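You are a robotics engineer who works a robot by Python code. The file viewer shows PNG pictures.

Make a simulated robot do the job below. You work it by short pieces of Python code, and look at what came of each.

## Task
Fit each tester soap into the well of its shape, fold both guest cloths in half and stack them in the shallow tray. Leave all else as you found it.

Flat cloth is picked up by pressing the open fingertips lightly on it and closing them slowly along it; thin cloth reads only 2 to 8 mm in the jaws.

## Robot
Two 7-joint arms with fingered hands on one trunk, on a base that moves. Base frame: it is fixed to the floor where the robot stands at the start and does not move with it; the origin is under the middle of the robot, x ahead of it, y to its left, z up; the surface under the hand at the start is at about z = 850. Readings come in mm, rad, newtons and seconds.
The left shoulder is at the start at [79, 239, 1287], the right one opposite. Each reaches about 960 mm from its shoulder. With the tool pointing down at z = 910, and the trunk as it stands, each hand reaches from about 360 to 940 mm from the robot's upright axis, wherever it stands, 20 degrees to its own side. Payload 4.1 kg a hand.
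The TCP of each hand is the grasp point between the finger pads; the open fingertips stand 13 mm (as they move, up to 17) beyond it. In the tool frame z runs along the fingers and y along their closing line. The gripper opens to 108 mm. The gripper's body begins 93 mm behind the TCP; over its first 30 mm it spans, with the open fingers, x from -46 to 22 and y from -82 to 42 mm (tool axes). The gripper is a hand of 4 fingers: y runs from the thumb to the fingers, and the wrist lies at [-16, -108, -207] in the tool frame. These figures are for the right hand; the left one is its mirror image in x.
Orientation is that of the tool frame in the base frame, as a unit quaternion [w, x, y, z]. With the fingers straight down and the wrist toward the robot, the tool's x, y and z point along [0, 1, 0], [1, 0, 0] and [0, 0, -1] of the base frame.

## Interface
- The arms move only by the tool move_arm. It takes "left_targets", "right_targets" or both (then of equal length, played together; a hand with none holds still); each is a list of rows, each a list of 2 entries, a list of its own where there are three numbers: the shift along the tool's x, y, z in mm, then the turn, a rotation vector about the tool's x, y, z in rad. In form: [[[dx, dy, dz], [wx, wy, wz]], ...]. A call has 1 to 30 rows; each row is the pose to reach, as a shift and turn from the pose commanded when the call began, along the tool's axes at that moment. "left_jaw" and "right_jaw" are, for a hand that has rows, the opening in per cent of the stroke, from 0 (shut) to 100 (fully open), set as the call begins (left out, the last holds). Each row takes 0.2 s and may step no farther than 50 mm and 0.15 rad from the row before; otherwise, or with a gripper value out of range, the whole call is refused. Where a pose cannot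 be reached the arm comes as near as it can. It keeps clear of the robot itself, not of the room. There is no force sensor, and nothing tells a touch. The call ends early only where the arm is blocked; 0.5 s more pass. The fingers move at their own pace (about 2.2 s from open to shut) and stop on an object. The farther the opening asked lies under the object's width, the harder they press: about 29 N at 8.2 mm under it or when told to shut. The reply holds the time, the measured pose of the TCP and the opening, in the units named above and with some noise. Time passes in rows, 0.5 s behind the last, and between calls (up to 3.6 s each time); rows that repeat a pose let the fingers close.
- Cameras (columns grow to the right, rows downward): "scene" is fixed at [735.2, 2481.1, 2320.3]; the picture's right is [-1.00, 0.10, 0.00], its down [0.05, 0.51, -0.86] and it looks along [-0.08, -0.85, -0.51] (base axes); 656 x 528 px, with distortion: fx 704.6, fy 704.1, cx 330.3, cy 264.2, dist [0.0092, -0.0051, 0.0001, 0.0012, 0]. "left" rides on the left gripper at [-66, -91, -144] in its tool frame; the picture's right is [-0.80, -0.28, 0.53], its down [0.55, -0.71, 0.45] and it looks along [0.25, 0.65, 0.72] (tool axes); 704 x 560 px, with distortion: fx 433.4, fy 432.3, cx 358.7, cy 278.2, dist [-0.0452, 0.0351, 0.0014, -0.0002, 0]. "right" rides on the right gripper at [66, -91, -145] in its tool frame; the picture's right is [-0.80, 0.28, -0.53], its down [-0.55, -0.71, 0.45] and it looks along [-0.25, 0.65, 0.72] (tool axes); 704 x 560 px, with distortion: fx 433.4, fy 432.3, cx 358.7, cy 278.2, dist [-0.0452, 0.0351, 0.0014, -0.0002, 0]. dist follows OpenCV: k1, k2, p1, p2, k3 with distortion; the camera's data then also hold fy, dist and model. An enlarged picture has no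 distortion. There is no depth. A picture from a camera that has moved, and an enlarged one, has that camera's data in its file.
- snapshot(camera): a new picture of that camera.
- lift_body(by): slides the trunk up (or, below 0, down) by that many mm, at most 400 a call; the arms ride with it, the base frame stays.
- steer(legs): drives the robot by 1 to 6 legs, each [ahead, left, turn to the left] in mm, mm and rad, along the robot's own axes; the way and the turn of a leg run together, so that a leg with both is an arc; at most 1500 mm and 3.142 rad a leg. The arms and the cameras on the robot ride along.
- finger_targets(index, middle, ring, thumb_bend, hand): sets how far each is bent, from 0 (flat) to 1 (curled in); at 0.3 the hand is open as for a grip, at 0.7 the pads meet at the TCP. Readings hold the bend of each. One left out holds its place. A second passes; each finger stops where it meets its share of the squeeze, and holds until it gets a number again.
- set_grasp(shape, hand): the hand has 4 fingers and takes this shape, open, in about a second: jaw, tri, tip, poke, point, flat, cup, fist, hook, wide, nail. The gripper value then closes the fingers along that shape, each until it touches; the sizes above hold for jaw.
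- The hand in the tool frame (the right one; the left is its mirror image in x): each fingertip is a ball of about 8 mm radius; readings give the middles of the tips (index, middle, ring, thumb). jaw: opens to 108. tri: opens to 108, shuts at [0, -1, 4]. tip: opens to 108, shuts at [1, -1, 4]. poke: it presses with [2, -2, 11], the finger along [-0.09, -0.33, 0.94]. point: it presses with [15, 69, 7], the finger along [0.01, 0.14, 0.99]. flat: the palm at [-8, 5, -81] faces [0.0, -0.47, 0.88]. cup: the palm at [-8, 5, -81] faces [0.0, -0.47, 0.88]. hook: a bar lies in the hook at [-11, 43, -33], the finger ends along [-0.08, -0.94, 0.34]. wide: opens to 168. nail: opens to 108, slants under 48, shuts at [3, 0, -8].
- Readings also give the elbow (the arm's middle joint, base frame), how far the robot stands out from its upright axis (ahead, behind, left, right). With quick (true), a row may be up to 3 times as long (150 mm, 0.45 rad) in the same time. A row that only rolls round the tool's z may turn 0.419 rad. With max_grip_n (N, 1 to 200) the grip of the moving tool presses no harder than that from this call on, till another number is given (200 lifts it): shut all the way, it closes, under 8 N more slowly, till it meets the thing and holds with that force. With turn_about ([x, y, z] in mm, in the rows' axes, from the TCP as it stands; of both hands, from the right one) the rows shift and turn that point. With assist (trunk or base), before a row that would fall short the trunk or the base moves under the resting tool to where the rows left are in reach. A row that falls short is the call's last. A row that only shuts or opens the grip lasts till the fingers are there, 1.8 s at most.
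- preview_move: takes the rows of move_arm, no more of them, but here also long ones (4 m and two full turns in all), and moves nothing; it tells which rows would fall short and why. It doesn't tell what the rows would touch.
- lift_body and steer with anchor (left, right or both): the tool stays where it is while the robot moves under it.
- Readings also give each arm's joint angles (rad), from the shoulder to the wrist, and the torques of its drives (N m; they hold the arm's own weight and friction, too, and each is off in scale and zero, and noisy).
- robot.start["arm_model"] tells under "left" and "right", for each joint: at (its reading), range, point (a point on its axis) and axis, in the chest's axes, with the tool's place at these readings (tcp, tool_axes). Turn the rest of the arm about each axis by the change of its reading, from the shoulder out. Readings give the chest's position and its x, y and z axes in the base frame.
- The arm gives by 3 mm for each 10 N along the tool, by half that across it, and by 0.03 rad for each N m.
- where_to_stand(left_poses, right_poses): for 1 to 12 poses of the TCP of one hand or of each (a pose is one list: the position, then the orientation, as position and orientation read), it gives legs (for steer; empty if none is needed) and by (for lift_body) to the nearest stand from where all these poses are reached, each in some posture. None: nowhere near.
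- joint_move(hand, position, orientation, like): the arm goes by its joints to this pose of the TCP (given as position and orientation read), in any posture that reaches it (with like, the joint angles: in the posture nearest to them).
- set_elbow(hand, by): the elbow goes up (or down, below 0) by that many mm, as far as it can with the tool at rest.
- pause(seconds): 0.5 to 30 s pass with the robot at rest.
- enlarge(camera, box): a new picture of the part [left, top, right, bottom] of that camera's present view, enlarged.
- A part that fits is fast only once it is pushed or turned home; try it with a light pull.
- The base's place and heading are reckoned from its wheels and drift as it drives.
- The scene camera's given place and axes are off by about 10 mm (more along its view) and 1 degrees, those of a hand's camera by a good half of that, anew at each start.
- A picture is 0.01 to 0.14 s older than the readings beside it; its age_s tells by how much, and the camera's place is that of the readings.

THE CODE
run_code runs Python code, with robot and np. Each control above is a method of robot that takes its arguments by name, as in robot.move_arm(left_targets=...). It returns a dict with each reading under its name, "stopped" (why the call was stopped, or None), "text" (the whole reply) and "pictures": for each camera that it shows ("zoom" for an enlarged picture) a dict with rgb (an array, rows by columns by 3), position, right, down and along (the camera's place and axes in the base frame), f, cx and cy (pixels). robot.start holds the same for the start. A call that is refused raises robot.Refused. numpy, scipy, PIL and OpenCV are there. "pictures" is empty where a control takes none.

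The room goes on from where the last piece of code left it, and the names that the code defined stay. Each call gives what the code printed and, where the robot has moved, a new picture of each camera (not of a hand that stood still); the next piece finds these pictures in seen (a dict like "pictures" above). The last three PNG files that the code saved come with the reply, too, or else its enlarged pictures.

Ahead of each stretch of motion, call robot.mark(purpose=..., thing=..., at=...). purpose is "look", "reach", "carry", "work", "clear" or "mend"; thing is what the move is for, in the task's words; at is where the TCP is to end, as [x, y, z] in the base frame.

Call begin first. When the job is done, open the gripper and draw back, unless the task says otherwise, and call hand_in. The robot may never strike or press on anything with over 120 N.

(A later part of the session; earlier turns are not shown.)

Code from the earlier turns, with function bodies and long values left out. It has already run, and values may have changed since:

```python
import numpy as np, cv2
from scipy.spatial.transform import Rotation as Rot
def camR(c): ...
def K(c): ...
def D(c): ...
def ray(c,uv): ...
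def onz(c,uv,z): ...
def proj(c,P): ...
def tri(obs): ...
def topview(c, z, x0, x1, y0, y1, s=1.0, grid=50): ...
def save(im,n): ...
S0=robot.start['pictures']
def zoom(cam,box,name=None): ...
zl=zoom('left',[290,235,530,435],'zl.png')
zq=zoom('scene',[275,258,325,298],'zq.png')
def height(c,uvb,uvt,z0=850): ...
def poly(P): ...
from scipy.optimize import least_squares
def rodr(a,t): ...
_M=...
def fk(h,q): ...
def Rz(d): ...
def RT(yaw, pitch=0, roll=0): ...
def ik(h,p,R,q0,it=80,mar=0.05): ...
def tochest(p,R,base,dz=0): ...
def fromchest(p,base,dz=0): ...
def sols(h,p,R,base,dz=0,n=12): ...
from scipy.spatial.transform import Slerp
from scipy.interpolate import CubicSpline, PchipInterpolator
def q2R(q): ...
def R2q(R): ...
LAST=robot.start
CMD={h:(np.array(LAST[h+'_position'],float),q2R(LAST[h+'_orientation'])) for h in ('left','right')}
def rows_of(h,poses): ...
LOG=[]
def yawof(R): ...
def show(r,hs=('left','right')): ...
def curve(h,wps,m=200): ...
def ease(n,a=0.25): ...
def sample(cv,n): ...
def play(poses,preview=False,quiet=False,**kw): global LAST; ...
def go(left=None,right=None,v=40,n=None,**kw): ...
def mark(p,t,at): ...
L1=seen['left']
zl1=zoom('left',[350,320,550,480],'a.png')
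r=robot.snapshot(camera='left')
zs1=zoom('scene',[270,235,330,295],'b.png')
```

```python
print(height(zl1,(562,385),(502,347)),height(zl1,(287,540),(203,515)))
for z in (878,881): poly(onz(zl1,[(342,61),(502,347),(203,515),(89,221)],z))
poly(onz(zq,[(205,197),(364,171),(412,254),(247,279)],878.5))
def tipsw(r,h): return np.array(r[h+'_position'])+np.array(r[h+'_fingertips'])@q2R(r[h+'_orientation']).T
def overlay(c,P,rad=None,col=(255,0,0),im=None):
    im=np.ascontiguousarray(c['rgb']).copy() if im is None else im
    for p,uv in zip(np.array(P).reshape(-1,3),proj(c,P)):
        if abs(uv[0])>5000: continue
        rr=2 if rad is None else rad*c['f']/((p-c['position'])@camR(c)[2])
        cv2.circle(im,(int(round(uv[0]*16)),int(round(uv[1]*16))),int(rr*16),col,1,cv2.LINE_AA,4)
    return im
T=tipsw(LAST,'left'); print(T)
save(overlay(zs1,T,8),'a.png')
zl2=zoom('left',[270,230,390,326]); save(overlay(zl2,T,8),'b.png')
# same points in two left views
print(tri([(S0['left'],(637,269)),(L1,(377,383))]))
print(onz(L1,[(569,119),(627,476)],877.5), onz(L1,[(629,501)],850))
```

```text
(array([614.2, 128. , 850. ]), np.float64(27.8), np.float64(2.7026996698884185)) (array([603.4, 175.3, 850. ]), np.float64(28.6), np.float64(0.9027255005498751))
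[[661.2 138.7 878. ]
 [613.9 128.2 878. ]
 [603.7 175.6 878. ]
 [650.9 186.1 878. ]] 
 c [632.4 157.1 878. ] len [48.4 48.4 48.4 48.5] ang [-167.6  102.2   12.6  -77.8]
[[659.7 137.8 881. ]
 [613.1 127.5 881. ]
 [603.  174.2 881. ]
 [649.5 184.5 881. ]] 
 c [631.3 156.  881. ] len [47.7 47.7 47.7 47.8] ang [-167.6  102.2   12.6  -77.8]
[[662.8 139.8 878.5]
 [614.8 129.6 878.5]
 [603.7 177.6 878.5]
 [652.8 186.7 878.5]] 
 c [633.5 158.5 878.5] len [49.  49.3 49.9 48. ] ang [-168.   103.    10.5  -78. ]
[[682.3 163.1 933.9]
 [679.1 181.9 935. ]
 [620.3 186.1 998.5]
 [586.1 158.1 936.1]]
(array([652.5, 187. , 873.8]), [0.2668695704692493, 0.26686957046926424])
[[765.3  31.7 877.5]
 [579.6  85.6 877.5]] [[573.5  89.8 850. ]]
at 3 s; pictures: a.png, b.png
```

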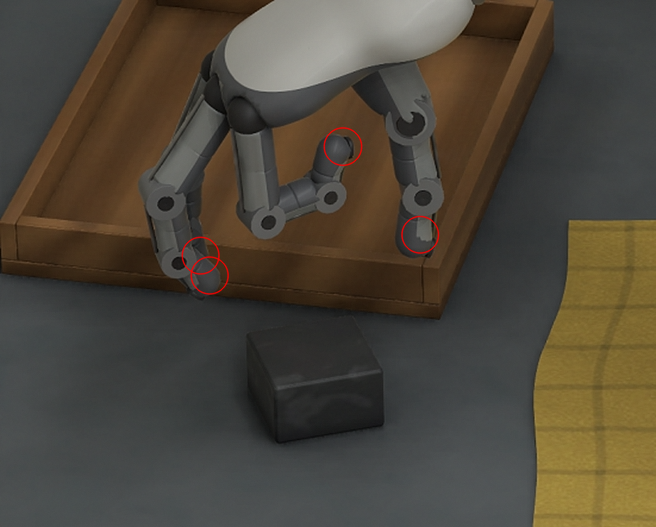

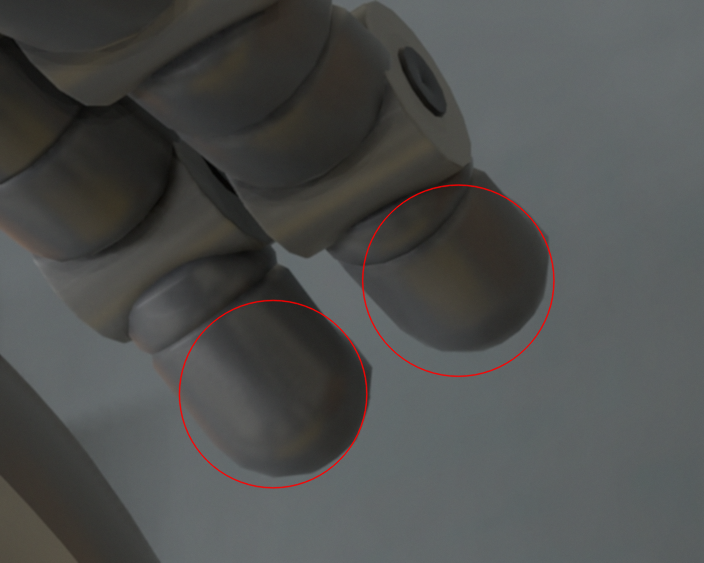

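```python
zw=zoom('scene',[262,294,298,323],'a.png')
zw2=zoom('scene',[258,321,294,350],'b.png')
save(cv2.resize(zl['rgb'][120:390,280:540],None,fx=3,fy=3,interpolation=cv2.INTER_CUBIC),'c.png')
```

```text
at 3 s; pictures: a.png, b.png, c.png
```

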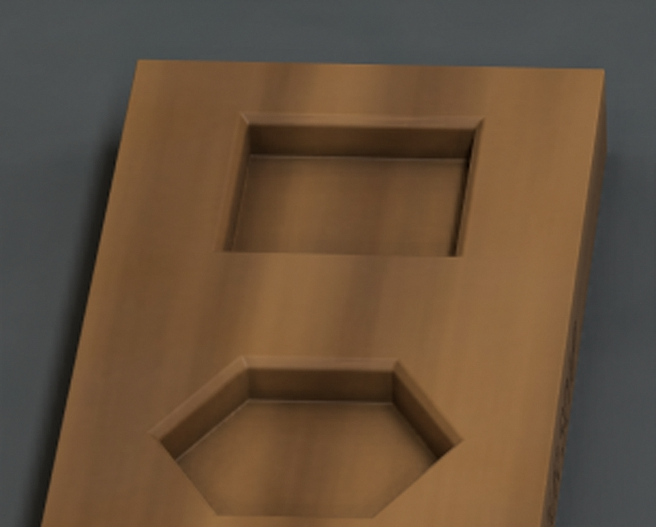

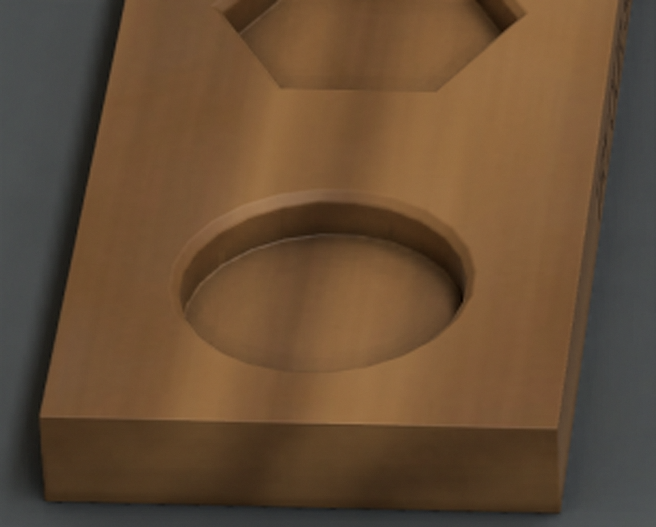

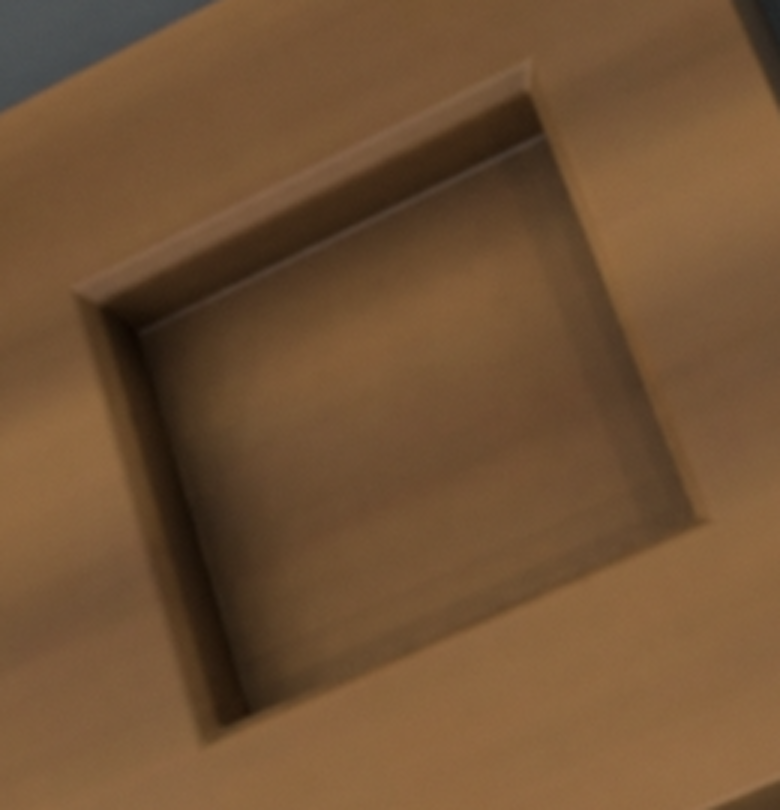

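```python
def sync(h,rot=False):
    CMD[h]=(np.array(LAST[h+'_position'],float),q2R(LAST[h+'_orientation']) if rot else CMD[h][1])
def hold(hs,n=1,**kw): return play({h:[CMD[h]]*n for h in hs},**kw)
sync('left')
r=go(left=[((632.5,157.5,905),RT(12.4)),((632.5,157.5,876.5),RT(12.4))],v=25,left_jaw=66)
e=np.array(r['left_position'])-CMD['left'][0]
if np.abs(e).max()<3:
    r=hold(['left'],1,left_jaw=0,max_grip_n=12)
```

```text
t 4.7 stopped None base [-0.6, -2.9, -0.002] chest [4.3, -0.5, 1283.7]
left [631.5, 158.4, 874.9] yaw 12.5 err [-1.   0.9 -1.6] rerr [ 0.  -0.2  0.1] w 71.2 elbow [263.5, 331.2, 960.3]
   q [0.426, 0.323, -0.611, 1.819, -0.01, -1.567, 0.951] tips [[-9.4, 43.6, 4.1], [9.2, 43.1, 3.5], [26.4, -7.8, -60.0], [5.1, -42.9, 3.2]] tq [16.19, 2.65, 5.18, 8.2, -1.41, 0.64, 0.02]
t 6.2 stopped None base [-0.6, -2.9, -0.002] chest [4.3, -0.5, 1283.7]
left [631.6, 158.8, 875.0] yaw 12.5 err [-0.9  1.3 -1.5] rerr [ 0.  -0.2  0.1] w 47.2 elbow [263.5, 331.2, 960.3]
   q [0.426, 0.325, -0.611, 1.819, -0.012, -1.566, 0.951] tips [[-10.0, 27.4, 4.8], [8.5, 29.1, 4.0], [26.4, -7.8, -60.0], [4.2, -37.6, 2.6]] tq [16.33, 2.34, 5.02, 8.18, -1.31, 0.51, 0.0]
at 6 s; pictures: scene, left
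```

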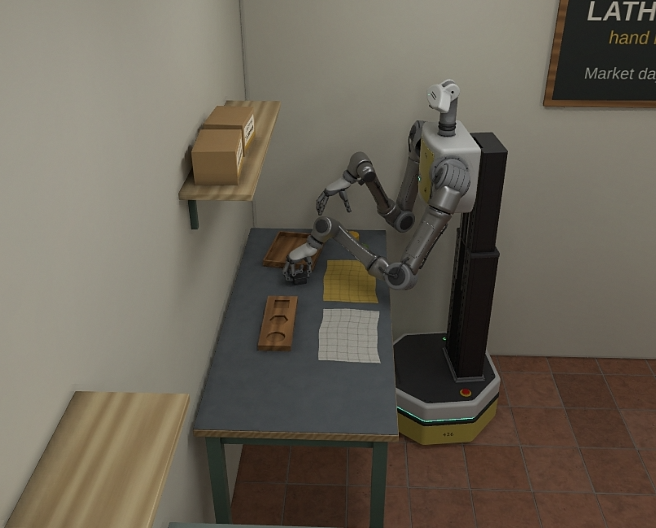

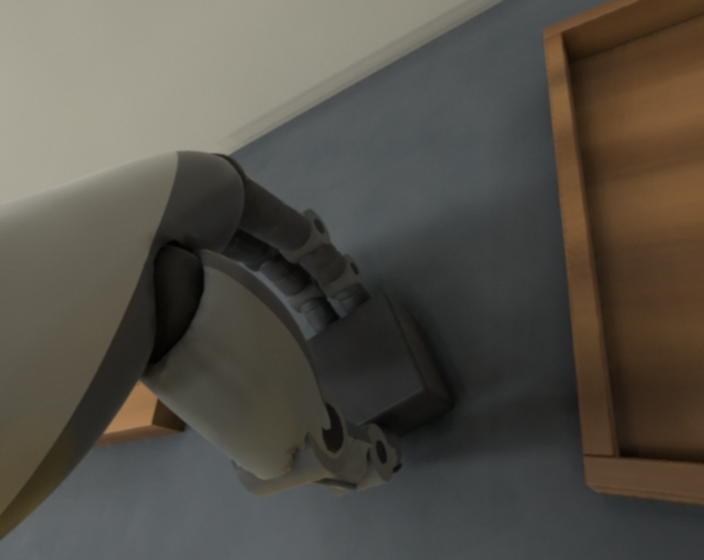

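```python
za=zoom('left',[290,275,480,445],'a.png')
zb_=zoom('scene',[280,255,320,290],'b.png')
```

```text
at 6 s; pictures: a.png, b.png
```

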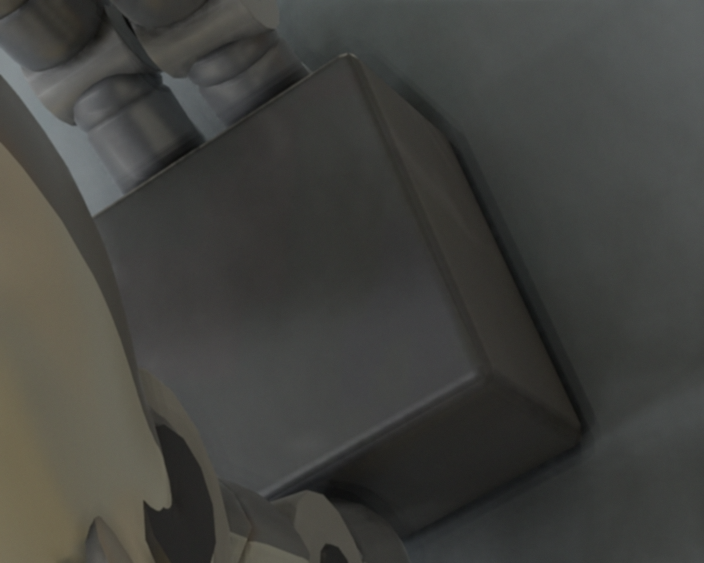

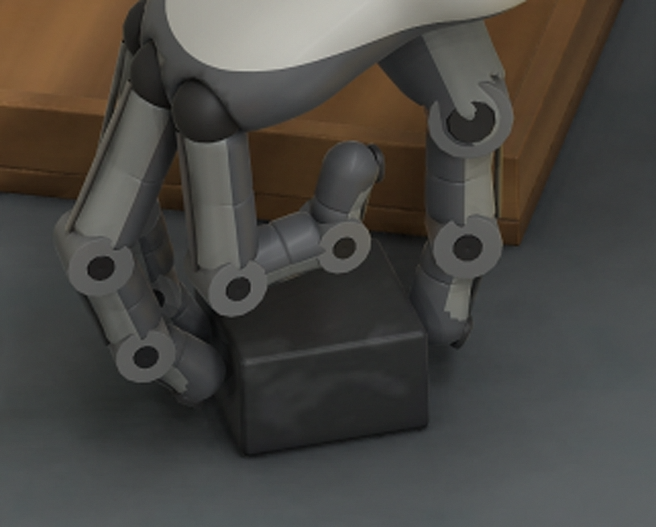

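```python
P=onz(za,[(95,215),(351,52),(485,373),(262,497)],878); poly(P)
print(height(za,(583,430),(485,373)))
d=P[1]-P[2]; a=np.degrees(np.arctan2(d[1],d[0])); 
c=(P[1]+P[2])/2+24.2*np.array([-np.sin(np.radians(a)),np.cos(np.radians(a)),0]); print(a,c)
Rm=q2R(LAST['left_orientation']); off=Rm.T@(c-np.array(LAST['left_position'])); dy=a-yawof(Rm); print(off,dy)
poly(onz(zb_,[(243,359),(428,333)],878.5))
```

```text
[[653.6 179.4 878. ]
 [661.7 137.1 878. ]
 [615.1 127.7 878. ]
 [609.2 157.4 878. ]] 
 c [634.9 150.4 878. ] len [43.1 47.6 30.2 49.6] ang [ -79.1 -168.7  101.3   26.4]
(array([615.5, 127.4, 850. ]), np.float64(27.900000000000002), np.float64(4.924330416812263))
11.324964064496541 [633.7 156.1 878. ]
[-3.   1.5 -3. ] -1.1765068958851082
[[650.8 184.5 878.5]
 [602.9 176.6 878.5]] 
 c [626.9 180.6 878.5] len [48.5 48.5] ang [-170.6    9.4]
at 6 s; pictures: none, as the robot has not moved
```

```python
T=tipsw(LAST,'left'); print(T, za['position'], LAST['left_position'], Rm.T@(za['position']-np.array(LAST['left_position'])))
print(camR(za)@Rm*100)
za2=zoom('left',[280,250,480,510])
save(overlay(za2,T,8),'a.png'); save(overlay(zb_,T,8),'b.png')
```

```text
[[660.5 155.  870.3]
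 [658.2 173.4 871.1]
 [618.1 182.9 935. ]
 [594.  154.8 872.3]] [ 559.2   73.6 1019.4] [631.6, 158.8, 875.0] [ -67.6  -88.7 -144.6]
[[-79.8 -28.5  53.2]
 [ 55.  -70.5  44.8]
 [ 24.7  65.   71.9]]
at 6 s; pictures: a.png, b.png
```

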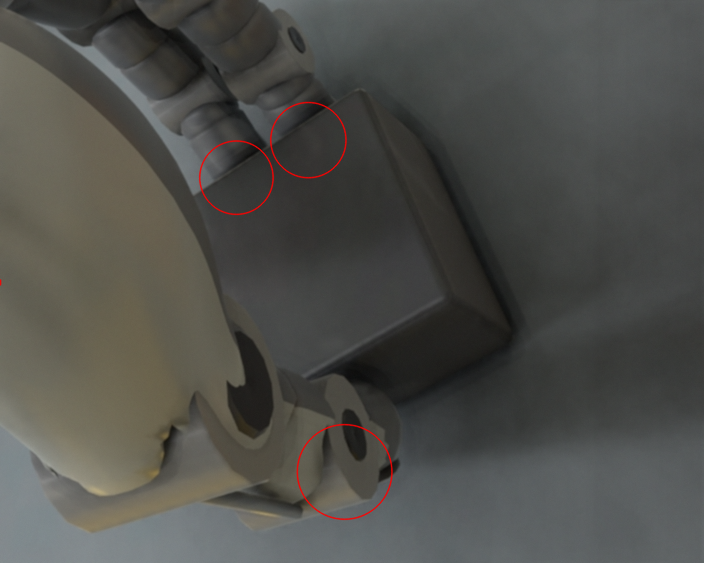

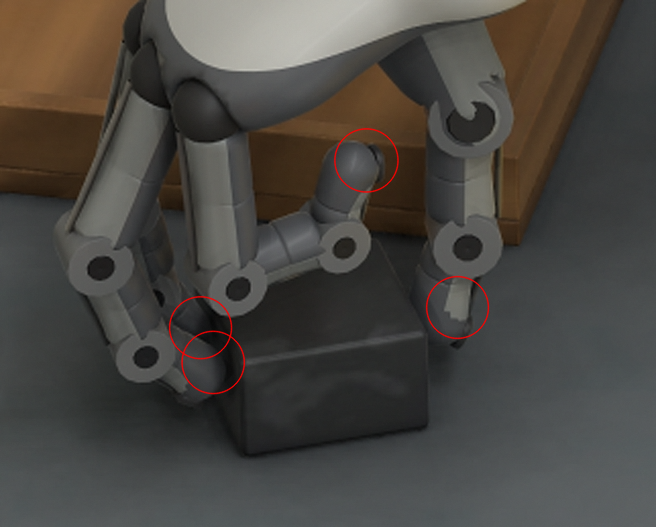

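```python
MOUNT={'left':np.array([-66,-90.8,-144.6]),'right':np.array([66,-90.8,-145.])}
_RC={h:camR(S0[h])@q2R(robot.start[h+'_orientation']) for h in ('left','right')}
def tcp_from_cam(h,c):
    R=camR(c).T@_RC[h]; return np.array(c['position'])-R@MOUNT[h],R
def fresh(h,setcmd=True):
    c=robot.snapshot(camera=h)['pictures'][h]; p,R=tcp_from_cam(h,c)
    print(h,'now',p,'yaw %.1f'%yawof(R),'vs cmd',p-CMD[h][0])
    if setcmd: CMD[h]=(p,CMD[h][1])
    return c
fresh('left')
mark('carry','square tester soap',(704.8,341.3,886))
p=CMD['left'][0]
r=go(left=[((p[0]+3,p[1]+8,915),RT(11)),((670,250,935),RT(2)),((702,334,920),RT(-6)),((704.8,341.3,905),RT(-6.4))],v=35)
```

```text
left now [634.2 157.3 874.9] yaw 12.3 vs cmd [ 1.7 -0.2 -1.6]
t 9.2 stopped None base [-0.6, -2.9, -0.002] chest [4.4, 1.3, 1284.0]
left [704.0, 344.0, 903.4] yaw -6.2 err [-0.8  2.7 -1.6] rerr [-0.2  0.1  0.2] w 42.2 elbow [273.8, 444.2, 1025.3]
   q [0.478, 0.646, -0.344, 1.66, 0.55, -1.255, 0.386] tips [[-9.9, 26.6, 4.0], [9.3, 26.9, 3.9], [26.6, -4.0, -70.8], [3.0, -33.7, 3.2]] tq [19.34, 10.37, 7.45, 7.21, -1.14, 0.92, -0.01]
at 9 s; pictures: scene, left
```

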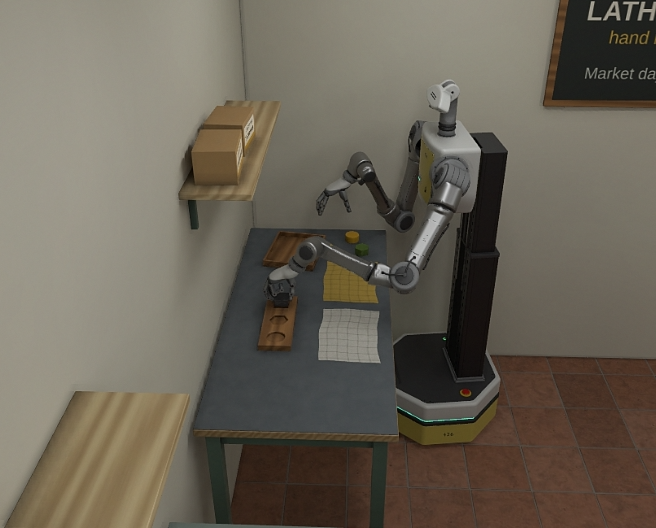

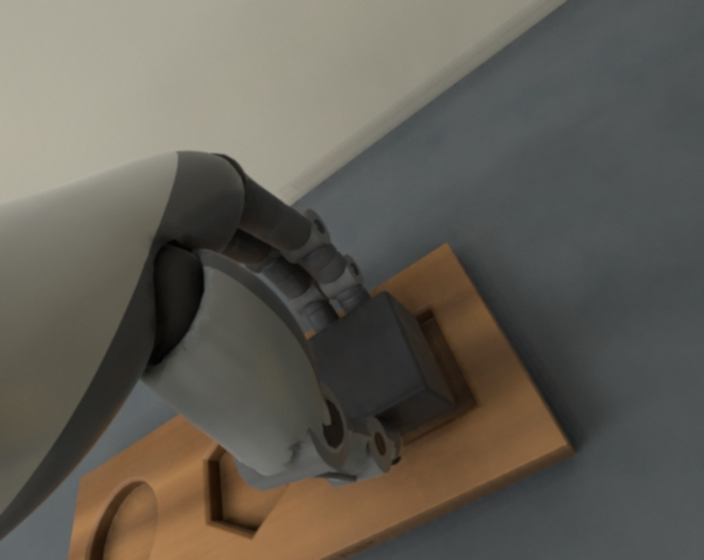

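```python
L2=fresh('left',False)
za=zoom('left',[300,280,500,460],'a.png')
zb_=zoom('scene',[260,284,302,318],'b.png')
zsoaps=zoom('scene',[338,226,378,260],'c.png')
```

```text
left now [703.7 343.3 905.2] yaw -6.2 vs cmd [-1.1  2.   0.2]
at 9 s; pictures: a.png, b.png, c.png
```

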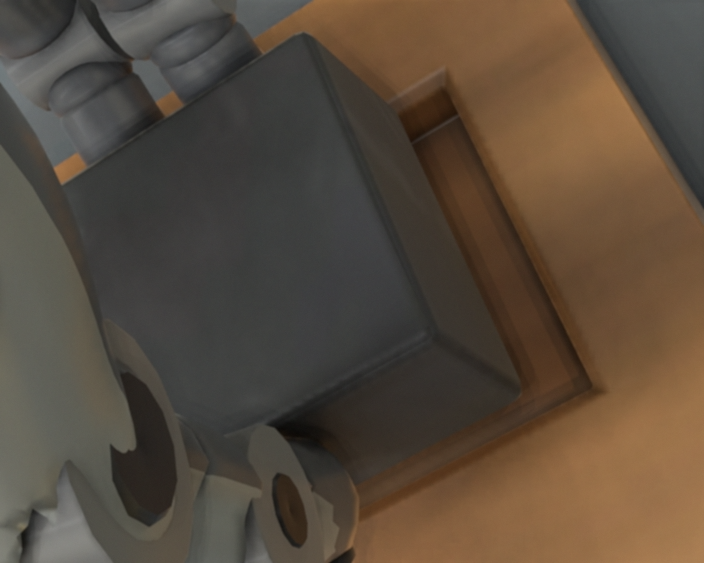

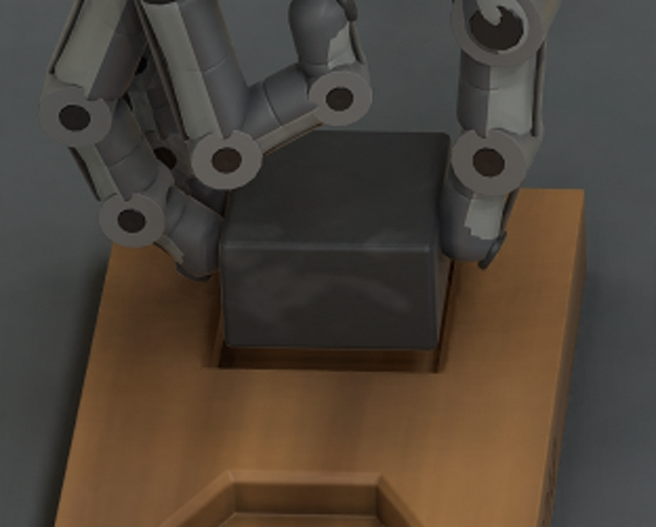

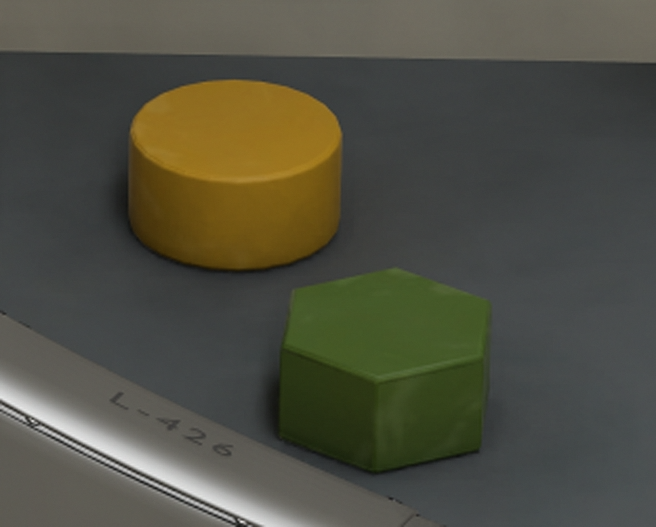

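```python
ZB=872.3
Wl=onz(za,[(447,67),(606,392),(358,517)],ZB); poly(Wl)
Ws=onz(zb_,[(200,368),(445,374)],ZB); poly(Ws)
def sqc(A,B,half,sgn):
    d=A-B; a=np.arctan2(d[1],d[0]); return (A+B)/2+sgn*half*np.array([-np.sin(a),np.cos(a),0]),np.degrees(a)
cl,al=sqc(Wl[0],Wl[1],28.2,1); cs,as_=sqc(Ws[0],Ws[1],28.2,-1); print(cl,al,cs,as_)
zb2=dict(zb_); zb2['position']=zb_['position']+(cl-cs)
def res(x):
    R=Rot.from_rotvec(x[3:]).as_matrix(); h=24.2
    f=lambda a,b,c:x[:3]+R@np.array([a*h,b*h,c*14.1])
    e1=proj(za,[f(1,-1,1),f(-1,-1,1),f(-1,-1,-1)])-[(307,30),(437,335),(525,393)]
    e2=proj(zb2,[f(1,1,1),f(-1,1,1),f(1,1,-1),f(-1,1,-1),f(-1,-1,1)])-[(221,243),(438,247),(224,348),(436,351),(451,132)]
    return np.r_[e1.ravel()/8,e2.ravel()/3.5]
s=least_squares(res,[705,340,894,0,0,-.13]); print(s.x[:3],np.degrees(s.x[3:]),s.fun)
print('hex'); poly(onz(zsoaps,[(292,289),(396,267),(492,300),(485,358),(378,381),(281,347)],878.3))
poly(onz(zsoaps,[(130,131),(236,79),(343,131),(236,183)],878.3))
```

```text
[[729.3 305.4 872.3]
 [673.  313.  872.3]
 [678.5 351.9 872.3]] 
 c [693.6 323.5 872.3] len [56.8 39.2 68.9] ang [172.3  82.  -42.4]
[[738.7 363.6 872.3]
 [681.9 371.6 872.3]] 
 c [710.3 367.6 872.3] len [57.4 57.4] ang [172.  -8.]
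[704.9 337.2 872.3] -7.685365836546089 [706.4 339.7 872.3] -8.019052150086644
[703.3 342.  893.5] [ 0.2 -0.5 -7.1] [-0.1 -0.1  0.   0.2  0.  -0.1  0.9  0.2 -1.5  0.4  1.2 -0.9 -0.1 -0.5 -0.5  0.7]
hex
[[381.8 -59.4 878.3]
 [352.3 -68.7 878.3]
 [329.1 -48.2 878.3]
 [335.5 -17.3 878.3]
 [365.4  -7.9 878.3]
 [388.7 -28.4 878.3]] 
 c [358.8 -38.3 878.3] len [30.9 30.9 31.6 31.4 31.  31.7] ang [-162.5  138.6   78.4   17.5  -41.4 -102.6]
[[ 414.9 -151.9  878.3]
 [ 382.1 -179.1  878.3]
 [ 356.4 -146.2  878.3]
 [ 389.5 -119.5  878.3]] 
 c [ 385.7 -149.2  878.3] len [42.6 41.7 42.5 41.2] ang [-140.4  127.9   38.9  -51.8]
at 9 s; pictures: none, as the robot has not moved
```

```python
L2=fresh('left')
p=CMD['left'][0]+[1.5,-4.4,0]; R=RT(-6.9)
r=play({'left':[((p[0],p[1],z),R) for z in (903,900,896,892,889,887)]})
L3=fresh('left',False)
za=zoom('left',[300,280,500,460],'a.png')
zb_=zoom('scene',[260,284,302,318],'b.png')
```

```text
left now [703.7 343.3 905.2] yaw -6.2 vs cmd [-1.1  2.   0.2]
t 10.9 stopped None base [-0.6, -2.9, -0.002] chest [4.4, 1.4, 1284.0]
left [705.5, 338.7, 887.2] yaw -6.7 err [ 0.3 -0.2  0.2] rerr [-0.2  0.2  0.2] w 43.4 elbow [271.6, 441.5, 1019.8]
   q [0.471, 0.627, -0.36, 1.628, 0.538, -1.22, 0.374] tips [[-9.4, 26.5, 4.3], [10.0, 26.8, 3.3], [26.6, -4.0, -70.8], [3.0, -33.7, 3.2]] tq [18.79, 10.58, 7.61, 7.78, -1.15, 0.88, 0.02]
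left now [706.4 337.4 887.4] yaw -6.8 vs cmd [ 1.2 -1.5  0.4]
at 11 s; pictures: scene, left, a.png, b.png
```

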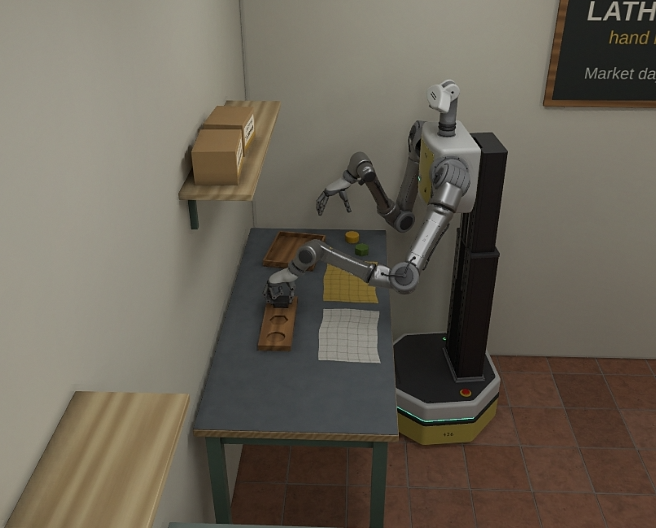

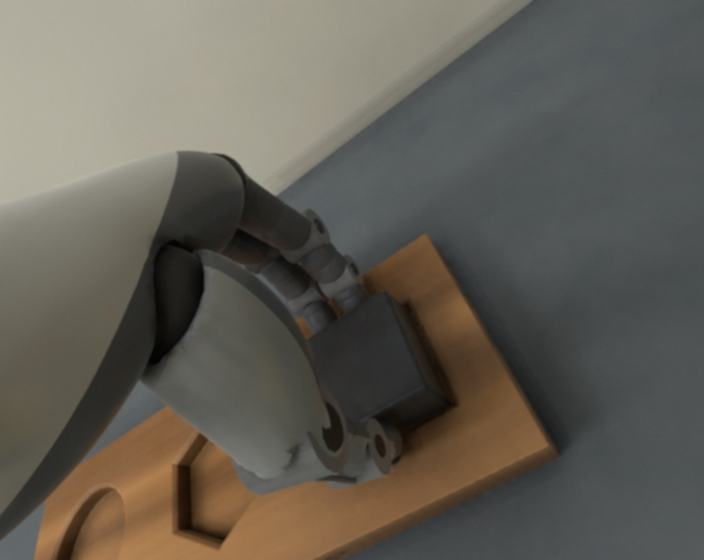

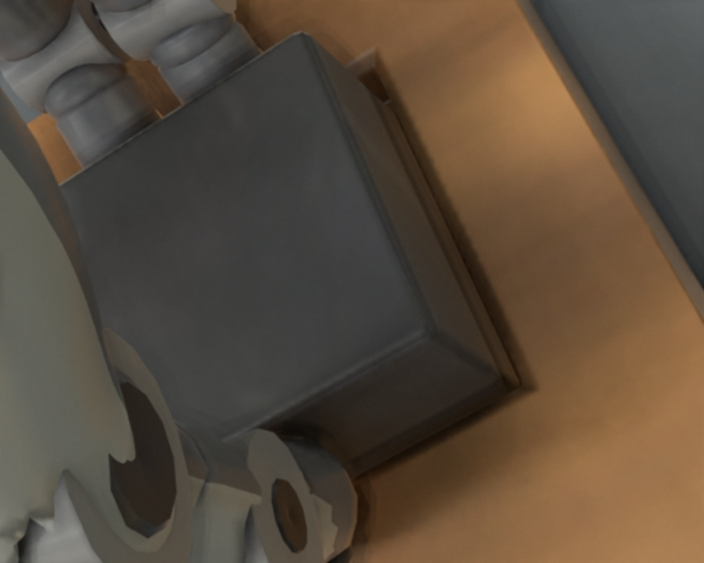

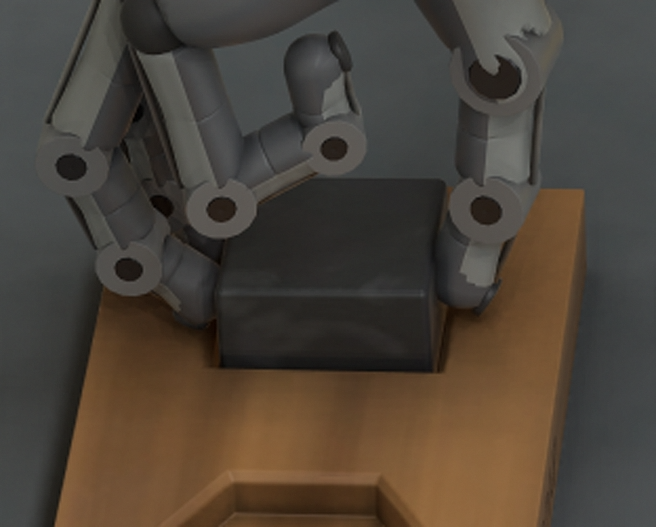

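```python
mark('clear','square tester soap',(620,400,1020))
r=hold(['left'],1,left_jaw=68)
p=CMD['left'][0]
r=go(left=[((p[0]-2,p[1]+1,935),RT(-7)),((620,400,1020),RT(-10))],v=42)
zh=zoom('scene',[300,140,400,225],'a.png')
zb_=zoom('scene',[260,284,302,318],'b.png')
```

```text
t 12.6 stopped None base [-0.6, -2.9, -0.002] chest [4.3, 1.3, 1284.0]
left [705.5, 338.8, 887.0] yaw -6.7 err [ 0.3 -0.1  0. ] rerr [-0.2  0.2  0.2] w 75.0 elbow [271.6, 441.5, 1019.8]
   q [0.471, 0.627, -0.36, 1.628, 0.538, -1.218, 0.374] tips [[-10.4, 44.3, 5.7], [9.0, 44.6, 3.9], [27.3, -8.7, -60.1], [5.8, -44.0, 3.0]] tq [18.83, 10.13, 7.22, 7.24, -1.06, 0.83, 0.0]
t 14.3 stopped None base [-0.6, -2.9, -0.002] chest [3.2, 1.7, 1284.8]
left [620.0, 399.3, 1021.5] yaw -10.0 err [ 0.  -0.7  1.5] rerr [-0.2 -0.1  0. ] w 74.9 elbow [226.6, 520.7, 1066.7]
   q [0.367, 0.866, -0.11, 2.023, 0.817, -1.482, 0.363] tips [[-10.4, 44.3, 5.7], [9.4, 45.7, 4.4], [27.3, -8.7, -60.1], [5.8, -44.0, 3.0]] tq [15.72, 13.77, 8.06, 5.13, -0.93, 0.77, 0.0]
at 14 s; pictures: scene, left, a.png, b.png
```

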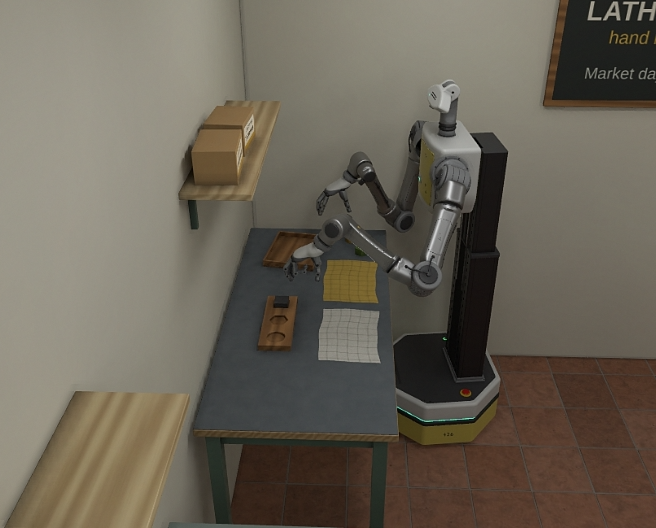

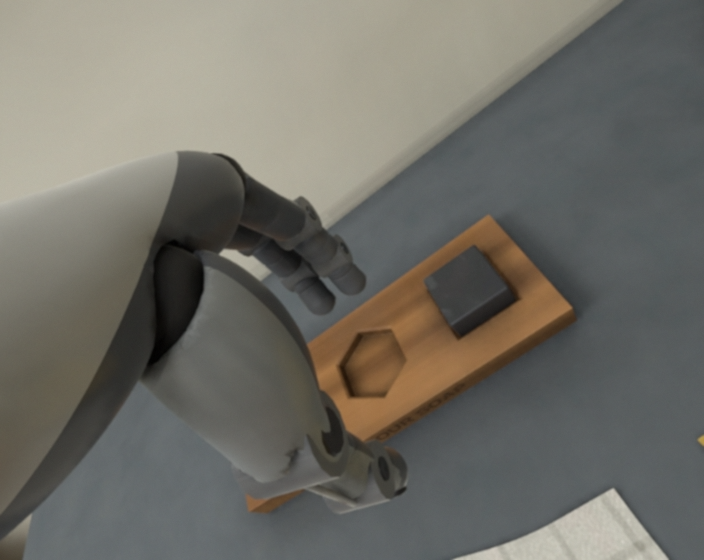

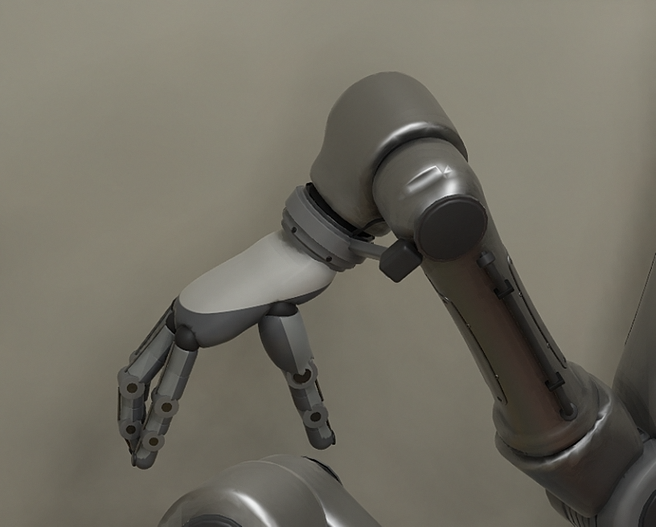

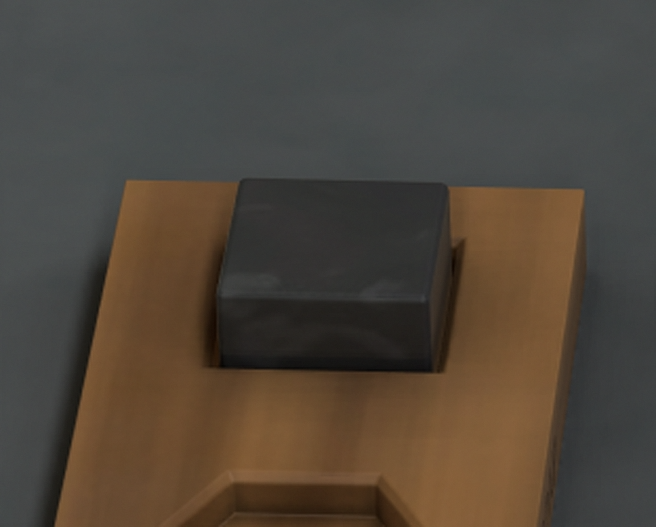

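```python
zt=zoom('scene',[255,222,335,282],'a.png')
zy=zoom('scene',[310,250,390,314],'b.png')
zwh=zoom('scene',[305,300,395,372],'c.png')
```

```text
at 14 s; pictures: a.png, b.png, c.png
```

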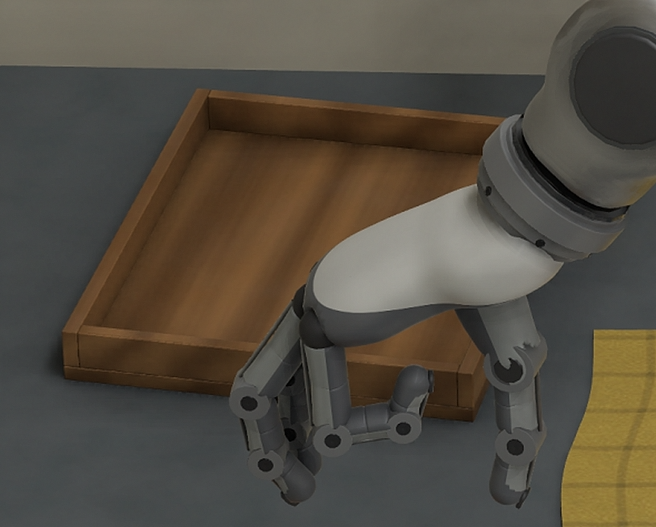

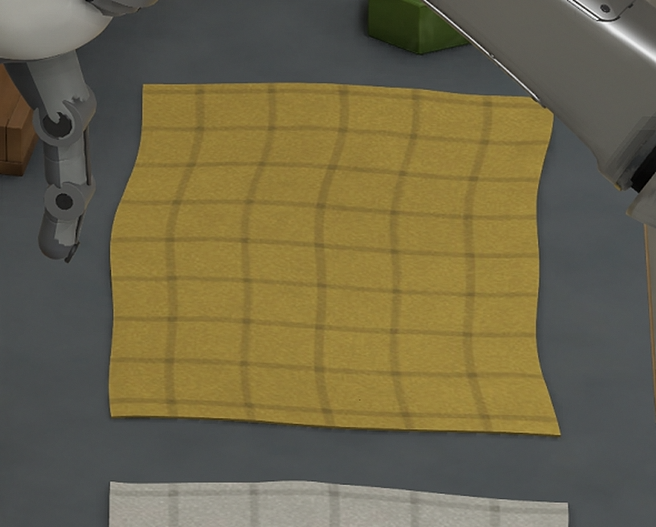

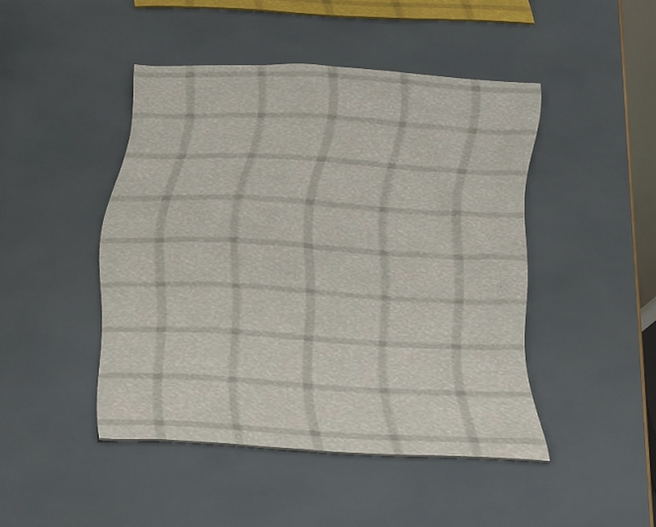

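```python
SO=np.array([-1.7,-2.0,0])
print('tray'); TP=onz(zt,[(62,331),(197,89),(580,148),(474,374)],877.5)+SO; poly(TP)
poly(onz(zt,[(81,325),(211,96),(460,367)],877.5)+SO); print(height(zt,(209,128),(210,96),857), onz(zt,[(64,378),(473,420)],850)+SO)
print('Y'); Yc=onz(zy,[(143,84),(554,98),(561,435),(110,415)],852)+SO; poly(Yc); print(onz(zy,[(110,240),(323,247),(539,256),(343,84),(329,427)],852)+SO)
print('W'); Wc=onz(zwh,[(134,65),(542,84),(550,460),(98,438)],852)+SO; poly(Wc); print(onz(zwh,[(101,240),(309,246),(527,258),(334,66),(318,450)],852)+SO)
def segd(a,b,c,d,n=12):
    A=a+np.linspace(0,1,n)[:,None]*(b-a);B=c+np.linspace(0,1,n)[:,None]*(d-c)
    return np.linalg.norm(A[:,None]-B[None],axis=2).min()
def chestd(pts):
    P=np.r_[pts[2]+np.linspace(.5,1,4)[:,None]*(pts[3]-pts[2]),pts[3]+np.linspace(0,1,8)[:,None]*(pts[5]-pts[3])]
    d=np.maximum(np.abs(P-[0,0,-60])-[115,140,190],0); return np.linalg.norm(d,axis=1).min()
def swivel(h,p,R,base,dz=0):
    # feasible elbow swivels (0 = down, 90 = out)
    pc,Rc=tochest(p,R,base,dz); sg=1 if h=='left' else -1; m=_M[h]
    S=m['pt'][1]; W=pc+Rc@np.array([16*sg,-108,-207]); d=np.linalg.norm(W-S); u=(W-S)/d
    if d>712 or d<270: return d,[]
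    a=(384**2-338**2+d*d)/(2*d); rr=np.sqrt(max(384**2-a*a,0))
    dn=np.array([0,0,-1.]); dn-=u*(dn@u); dn/=np.linalg.norm(dn); ou=np.cross(u,dn)*sg
    hx=Rc@np.array([0,0.602,0.799]); ok=[]
    for s in range(0,130,10):
        E=S+a*u+rr*(np.cos(np.radians(s))*dn+np.sin(np.radians(s))*ou)
        f=(W-E)/np.linalg.norm(W-E); bend=np.arccos(f@hx)
        pts=np.array([S,S,S+(E-S)*.3,E,E,W]); Ew=fromchest(E,base,dz)
        if bend<1.85 and chestd(pts)>55 and Ew[2]>935 and Ew[1]>-405-0.128*Ew[0]+90: ok.append(s)
    return d,ok
def pair(c,phi,z,sep=156,splay=8,pitch=0,roll=4):
    u=np.array([np.cos(np.radians(phi)),np.sin(np.radians(phi)),0]); c=np.array([c[0],c[1],z])
    return {'left':(c+u*sep/2,RT(phi-90-splay,pitch,-roll)),'right':(c-u*sep/2,RT(phi-90+splay,pitch,roll))}
def rep(name,pp,base,dz):
    s=name
    for h in pp:
        d,ok=swivel(h,*pp[h],base,dz); s+='  %s d%d %s'%(h[0],d,(ok[0],ok[-1]) if ok else None)
    print(s)
TC=TP.mean(0); tx=np.array([np.cos(np.radians(-17)),np.sin(np.radians(-17)),0])
for base,dz in [((110,470,-45),0),((110,470,-45),80),((140,470,-50),60),((100,430,-40),60)]:
    print(base,dz)
    rep('Ypick',pair((432,175),-9,864),base,dz); rep('Yup',pair((432,175),-9,1030),base,dz)
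    rep('T0',pair(TC-75*tx,73,1010),base,dz); rep('T1',pair(TC+55*tx,73,885),base,dz)
    rep('green',{'left':((357,-40,876),RT(-72))},base,dz);rep('yel',{'left':((384,-151,876),RT(-80))},base,dz)
    rep('hexw',{'left':((718,438,890),RT(-37.6))},base,dz);rep('rndw',{'left':((731,537,890),RT(-20))},base,dz)
for base,dz in [((80,130,35),0),((80,130,35),80),((60,170,25),80),((40,150,25),80),((40,200,20),80)]:
    print(base,dz)
    rep('Wpick',pair((478,520),171,864),base,dz); rep('Wup',pair((478,520),171,1030),base,dz)
    rep('T0',pair(TC-75*tx,73,1010),base,dz); rep('T1',pair(TC+55*tx,73,885),base,dz)
pp=pair((500,0),90,900); print(pp['left'][1]@[0,0,1],pp['left'][0]+pp['left'][1]@MOUNT['left'],pp['right'][0]+pp['right'][1]@MOUNT['right'])
```

```text
tray
[[ 768.5   27.9  877.5]
 [ 694.  -216.5  877.5]
 [ 498.8 -132.7  877.5]
 [ 570.6   88.2  877.5]] 
 c [633.  -58.3 877.5] len [255.5 212.4 232.3 206.9] ang [-107.   156.8   72.   -16.9]
[[ 759.2   23.   877.5]
 [ 686.9 -208.   877.5]
 [ 576.9   80.9  877.5]] 
 c [674.3 -34.7 877.5] len [242.  309.2 191.3] ang [-107.4  110.8  -17.6]
(array([ 690.3, -208.6,  857. ]), np.float64(19.1), np.float64(2.3225650493910086)) [[768.9  26.8 850. ]
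 [571.3  85.8 850. ]]
Y
[[505.1   9.2 852. ]
 [303.1  42.6 852. ]
 [345.9 338.1 852. ]
 [547.7 302.2 852. ]] 
 c [425.5 173.  852. ] len [204.7 298.6 204.9 296. ] ang [170.6  81.8 -10.1 -98.3]
[[534.4 153.2 852. ]
 [434.  169.3 852. ]
 [332.8 187.2 852. ]
 [405.8  18.9 852. ]
 [449.7 321.5 852. ]]
W
[[552.5 356.5 852. ]
 [351.1 392.8 852. ]
 [393.8 686.1 852. ]
 [595.  650.8 852. ]] 
 c [473.1 521.5 852. ] len [204.7 296.4 204.3 297.3] ang [169.8  81.7 -10.  -98.2]
[[581.2 501.4 852. ]
 [482.8 515.8 852. ]
 [380.8 535.3 852. ]
 [452.6 367.1 852. ]
 [496.9 668.9 852. ]]
(110, 470, -45) 0
Ypick  l d455 (30, 120)  r d397 (100, 120)
Yup  l d403 (20, 120)  r d338 (110, 120)
T0  l d503 (0, 120)  r d574 (0, 120)
T1  l d616 (0, 120)  r d718 None
green  l d553 (10, 120)
yel  l d658 (0, 120)
hexw  l d365 (30, 120)
rndw  l d353 (30, 120)
(110, 470, -45) 80
Ypick  l d498 (0, 120)  r d445 (0, 120)
Yup  l d421 (10, 120)  r d358 (110, 120)
T0  l d521 (0, 120)  r d589 (0, 120)
T1  l d646 (0, 120)  r d743 None
green  l d587 (10, 120)
yel  l d687 (0, 120)
hexw  l d412 (0, 120)
rndw  l d401 (0, 120)
(140, 470, -50) 60
Ypick  l d455 (0, 120)  r d423 (90, 120)
Yup  l d378 (10, 120)  r d339 (110, 120)
T0  l d485 (0, 120)  r d583 (0, 120)
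T1  l d605 (0, 120)  r d734 None
green  l d561 (10, 120)
yel  l d659 (0, 120)
hexw  l d367 (0, 120)
rndw  l d360 (0, 120)
(100, 430, -40) 60
Ypick  l d483 (0, 120)  r d433 (100, 120)
Yup  l d412 (10, 120)  r d352 (110, 120)
T0  l d504 (0, 120)  r d547 (0, 120)
T1  l d631 (0, 120)  r d702 (0, 120)
green  l d560 (10, 120)
yel  l d662 (0, 120)
hexw  l d412 (0, 120)
rndw  l d405 (0, 120)
(80, 130, 35) 0
Wpick  l d401 (30, 120)  r d562 (0, 120)
Wup  l d342 (100, 120)  r d522 (0, 120)
T0  l d560 (10, 120)  r d193 None
T1  l d711 (0, 120)  r d363 (30, 70)
(80, 130, 35) 80
Wpick  l d450 (0, 120)  r d597 (0, 120)
Wup  l d362 (90, 120)  r d535 (0, 120)
T0  l d576 (10, 120)  r d234 None
T1  l d737 None  r d411 (0, 80)
(60, 170, 25) 80
Wpick  l d428 (0, 120)  r d619 (0, 120)
Wup  l d335 (100, 120)  r d559 (0, 120)
T0  l d581 (10, 120)  r d271 (0, 70)
T1  l d740 None  r d448 (0, 120)
(40, 150, 25) 80
Wpick  l d444 (0, 120)  r d644 (0, 120)
Wup  l d355 (90, 120)  r d587 (0, 120)
T0  l d587 (10, 120)  r d279 (0, 60)
T1  l d747 None  r d457 (0, 120)
(40, 200, 20) 80
Wpick  l d427 (0, 120)  r d630 (0, 120)
Wup  l d333 (100, 120)  r d572 (0, 120)
T0  l d597 (0, 120)  r d305 (0, 70)
T1  l d753 None  r d480 (0, 120)
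[-0.  -0.1 -1. ] [ 402.3   35.4 1048.9] [ 402.3  -35.5 1049.3]
at 14 s; pictures: none, as the robot has not moved
```

```python
TC=np.array([632.3,-64.1,857.5])
for base,dz in [((110,500,-48),80),((120,490,-48),80),((130,500,-52),80),((100,500,-50),70)]:
    print(base,dz)
    rep('Ypick',pair((433,170),-9.5,864),base,dz); rep('Yup',pair((470,130),10,1030),base,dz)
    rep('green',{'left':((357,-40,876),RT(-72))},base,dz);rep('yel',{'left':((384,-151,876),RT(-72))},base,dz)
    rep('hexw',{'left':((718,438,890),RT(-37.6))},base,dz);rep('rndw',{'left':((731,537,890),RT(-20))},base,dz)
for base,dz in [((60,150,-20),80),((50,150,-17),80),((80,170,-22),80)]:
    print(base,dz)
    rep('T0',pair(TC-85*tx,73,1010),base,dz); rep('T1',pair(TC+55*tx,73,885),base,dz)
    b2=(base[0],base[1],42)
    rep('Wpick',pair((481,518),170.5,864),b2,dz); rep('Wup',pair((481,518),160,1030),b2,dz)
```

```text
(110, 500, -48) 80
Ypick  l d512 (0, 120)  r d453 (0, 120)
Yup  l d438 (0, 120)  r d377 (90, 120)
green  l d603 (0, 120)
yel  l d704 (0, 120)
hexw  l d411 (0, 120)
rndw  l d397 (0, 120)
(120, 490, -48) 80
Ypick  l d501 (0, 120)  r d446 (0, 120)
Yup  l d424 (0, 120)  r d366 (90, 120)
green  l d595 (10, 120)
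yel  l d694 (0, 120)
hexw  l d402 (0, 120)
rndw  l d390 (0, 120)
(130, 500, -52) 80
Ypick  l d490 (0, 120)  r d449 (0, 120)
Yup  l d411 (0, 120)  r d374 (80, 120)
green  l d590 (10, 120)
yel  l d688 (0, 120)
hexw  l d389 (0, 120)
rndw  l d378 (0, 120)
(100, 500, -50) 70
Ypick  l d504 (0, 120)  r d460 (0, 120)
Yup  l d432 (0, 120)  r d391 (80, 120)
green  l d591 (0, 120)
yel  l d692 (0, 120)
hexw  l d408 (0, 120)
rndw  l d395 (0, 120)
(60, 150, -20) 80
T0  l d392 (0, 120)  r d397 (0, 40)
T1  l d564 (0, 120)  r d575 (0, 120)
Wpick  l d487 (0, 120)  r d567 (0, 120)
Wup  l d401 (0, 120)  r d474 (0, 120)
(50, 150, -17) 80
T0  l d411 (0, 120)  r d394 (0, 40)
T1  l d583 (0, 120)  r d572 (0, 120)
Wpick  l d495 (0, 120)  r d573 (0, 120)
Wup  l d411 (0, 120)  r d480 (0, 120)
(80, 170, -22) 80
T0  l d383 (0, 120)  r d388 (0, 50)
T1  l d553 (0, 120)  r d568 (0, 120)
Wpick  l d470 (0, 120)  r d543 (0, 120)
Wup  l d379 (0, 120)  r d447 (0, 120)
at 14 s; pictures: none, as the robot has not moved
```

```python
def drive(x,y,hd,**kw):
    global LAST
    bx,by,bh=LAST['robot x, y, heading']; th=np.radians(hd)-bh
    d=np.array([[np.cos(bh),np.sin(bh)],[-np.sin(bh),np.cos(bh)]])@[x-bx,y-by]
    V=np.eye(2) if abs(th)<1e-4 else np.array([[np.sin(th),-(1-np.cos(th))],[1-np.cos(th),np.sin(th)]])/th
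    a=np.linalg.solve(V,d); print('leg',a,th)
    r=robot.steer(legs=[[float(a[0]),float(a[1]),float(th)]],**kw); LAST=r; LOG.append(r)
    dth=r['robot x, y, heading'][2]-bh
    for h in CMD: CMD[h]=(np.array(r[h+'_position'],float),Rz(np.degrees(dth))@CMD[h][1])
    show(r); 
    if r['stopped']: print(r['text'])
    return r
def lift(by,**kw):
    global LAST
    r=robot.lift_body(by=by,**kw); LAST=r; LOG.append(r)
    for h in CMD: sync(h)
    return r
mark('reach','hexagonal tester soap',(357,-40,876))
r=go(left=[((560,150,1020),RT(-20))],v=45)
r=lift(70)
r=drive(105,495,-50)
```

```text
t 16.8 stopped None base [-0.6, -2.9, -0.002] chest [4.3, 1.0, 1284.5]
left [558.2, 148.0, 1020.1] yaw -20.0 err [-1.8 -2.   0.1] rerr [ 0.1 -0.1  0. ] w 74.9 elbow [295.9, 413.3, 1024.1]
   q [0.539, 0.581, -0.545, 2.314, 0.532, -1.738, 0.688] tips [[-10.4, 44.3, 5.7], [9.4, 45.7, 4.4], [27.3, -8.7, -60.1], [5.8, -44.0, 3.0]] tq [15.89, 6.2, 7.02, 5.23, -1.13, 0.8, -0.02]
leg [-118.9  511.8] -0.8706646259971648
t 21.4 stopped None base [103.5, 502.2, -0.891] chest [110.1, 497.7, 1354.3]
left [571.3, 155.8, 1089.2] yaw -71.1 err [0. 0. 0.] rerr [ 0.   0.  -0.2] w 74.9 elbow [620.2, 528.9, 1093.6]
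   q [0.536, 0.579, -0.543, 2.314, 0.529, -1.738, 0.686] tips [[-10.4, 44.3, 5.7], [9.4, 45.7, 4.4], [27.3, -8.7, -60.1], [5.8, -44.0, 3.0]] tq [15.65, 6.32, 6.97, 5.66, -1.02, 0.76, -0.05]
right [266.2, 39.1, 1054.0] yaw -51.4 err [0. 0. 0.] rerr [ 0.   0.1 -0.4] w 108.0 elbow [39.9, 234.7, 984.4]
   q [0.175, -0.01, -0.414, 2.454, -0.246, -2.012, 0.305] tips [[9.1, 60.8, 3.9], [-9.6, 61.7, 3.5], [-28.0, 62.0, 0.1], [-6.8, -61.2, 2.8]] tq [9.8, -2.98, 0.78, 5.67, -0.53, 0.63, 0.17]
at 21 s; pictures: scene, right, left
```

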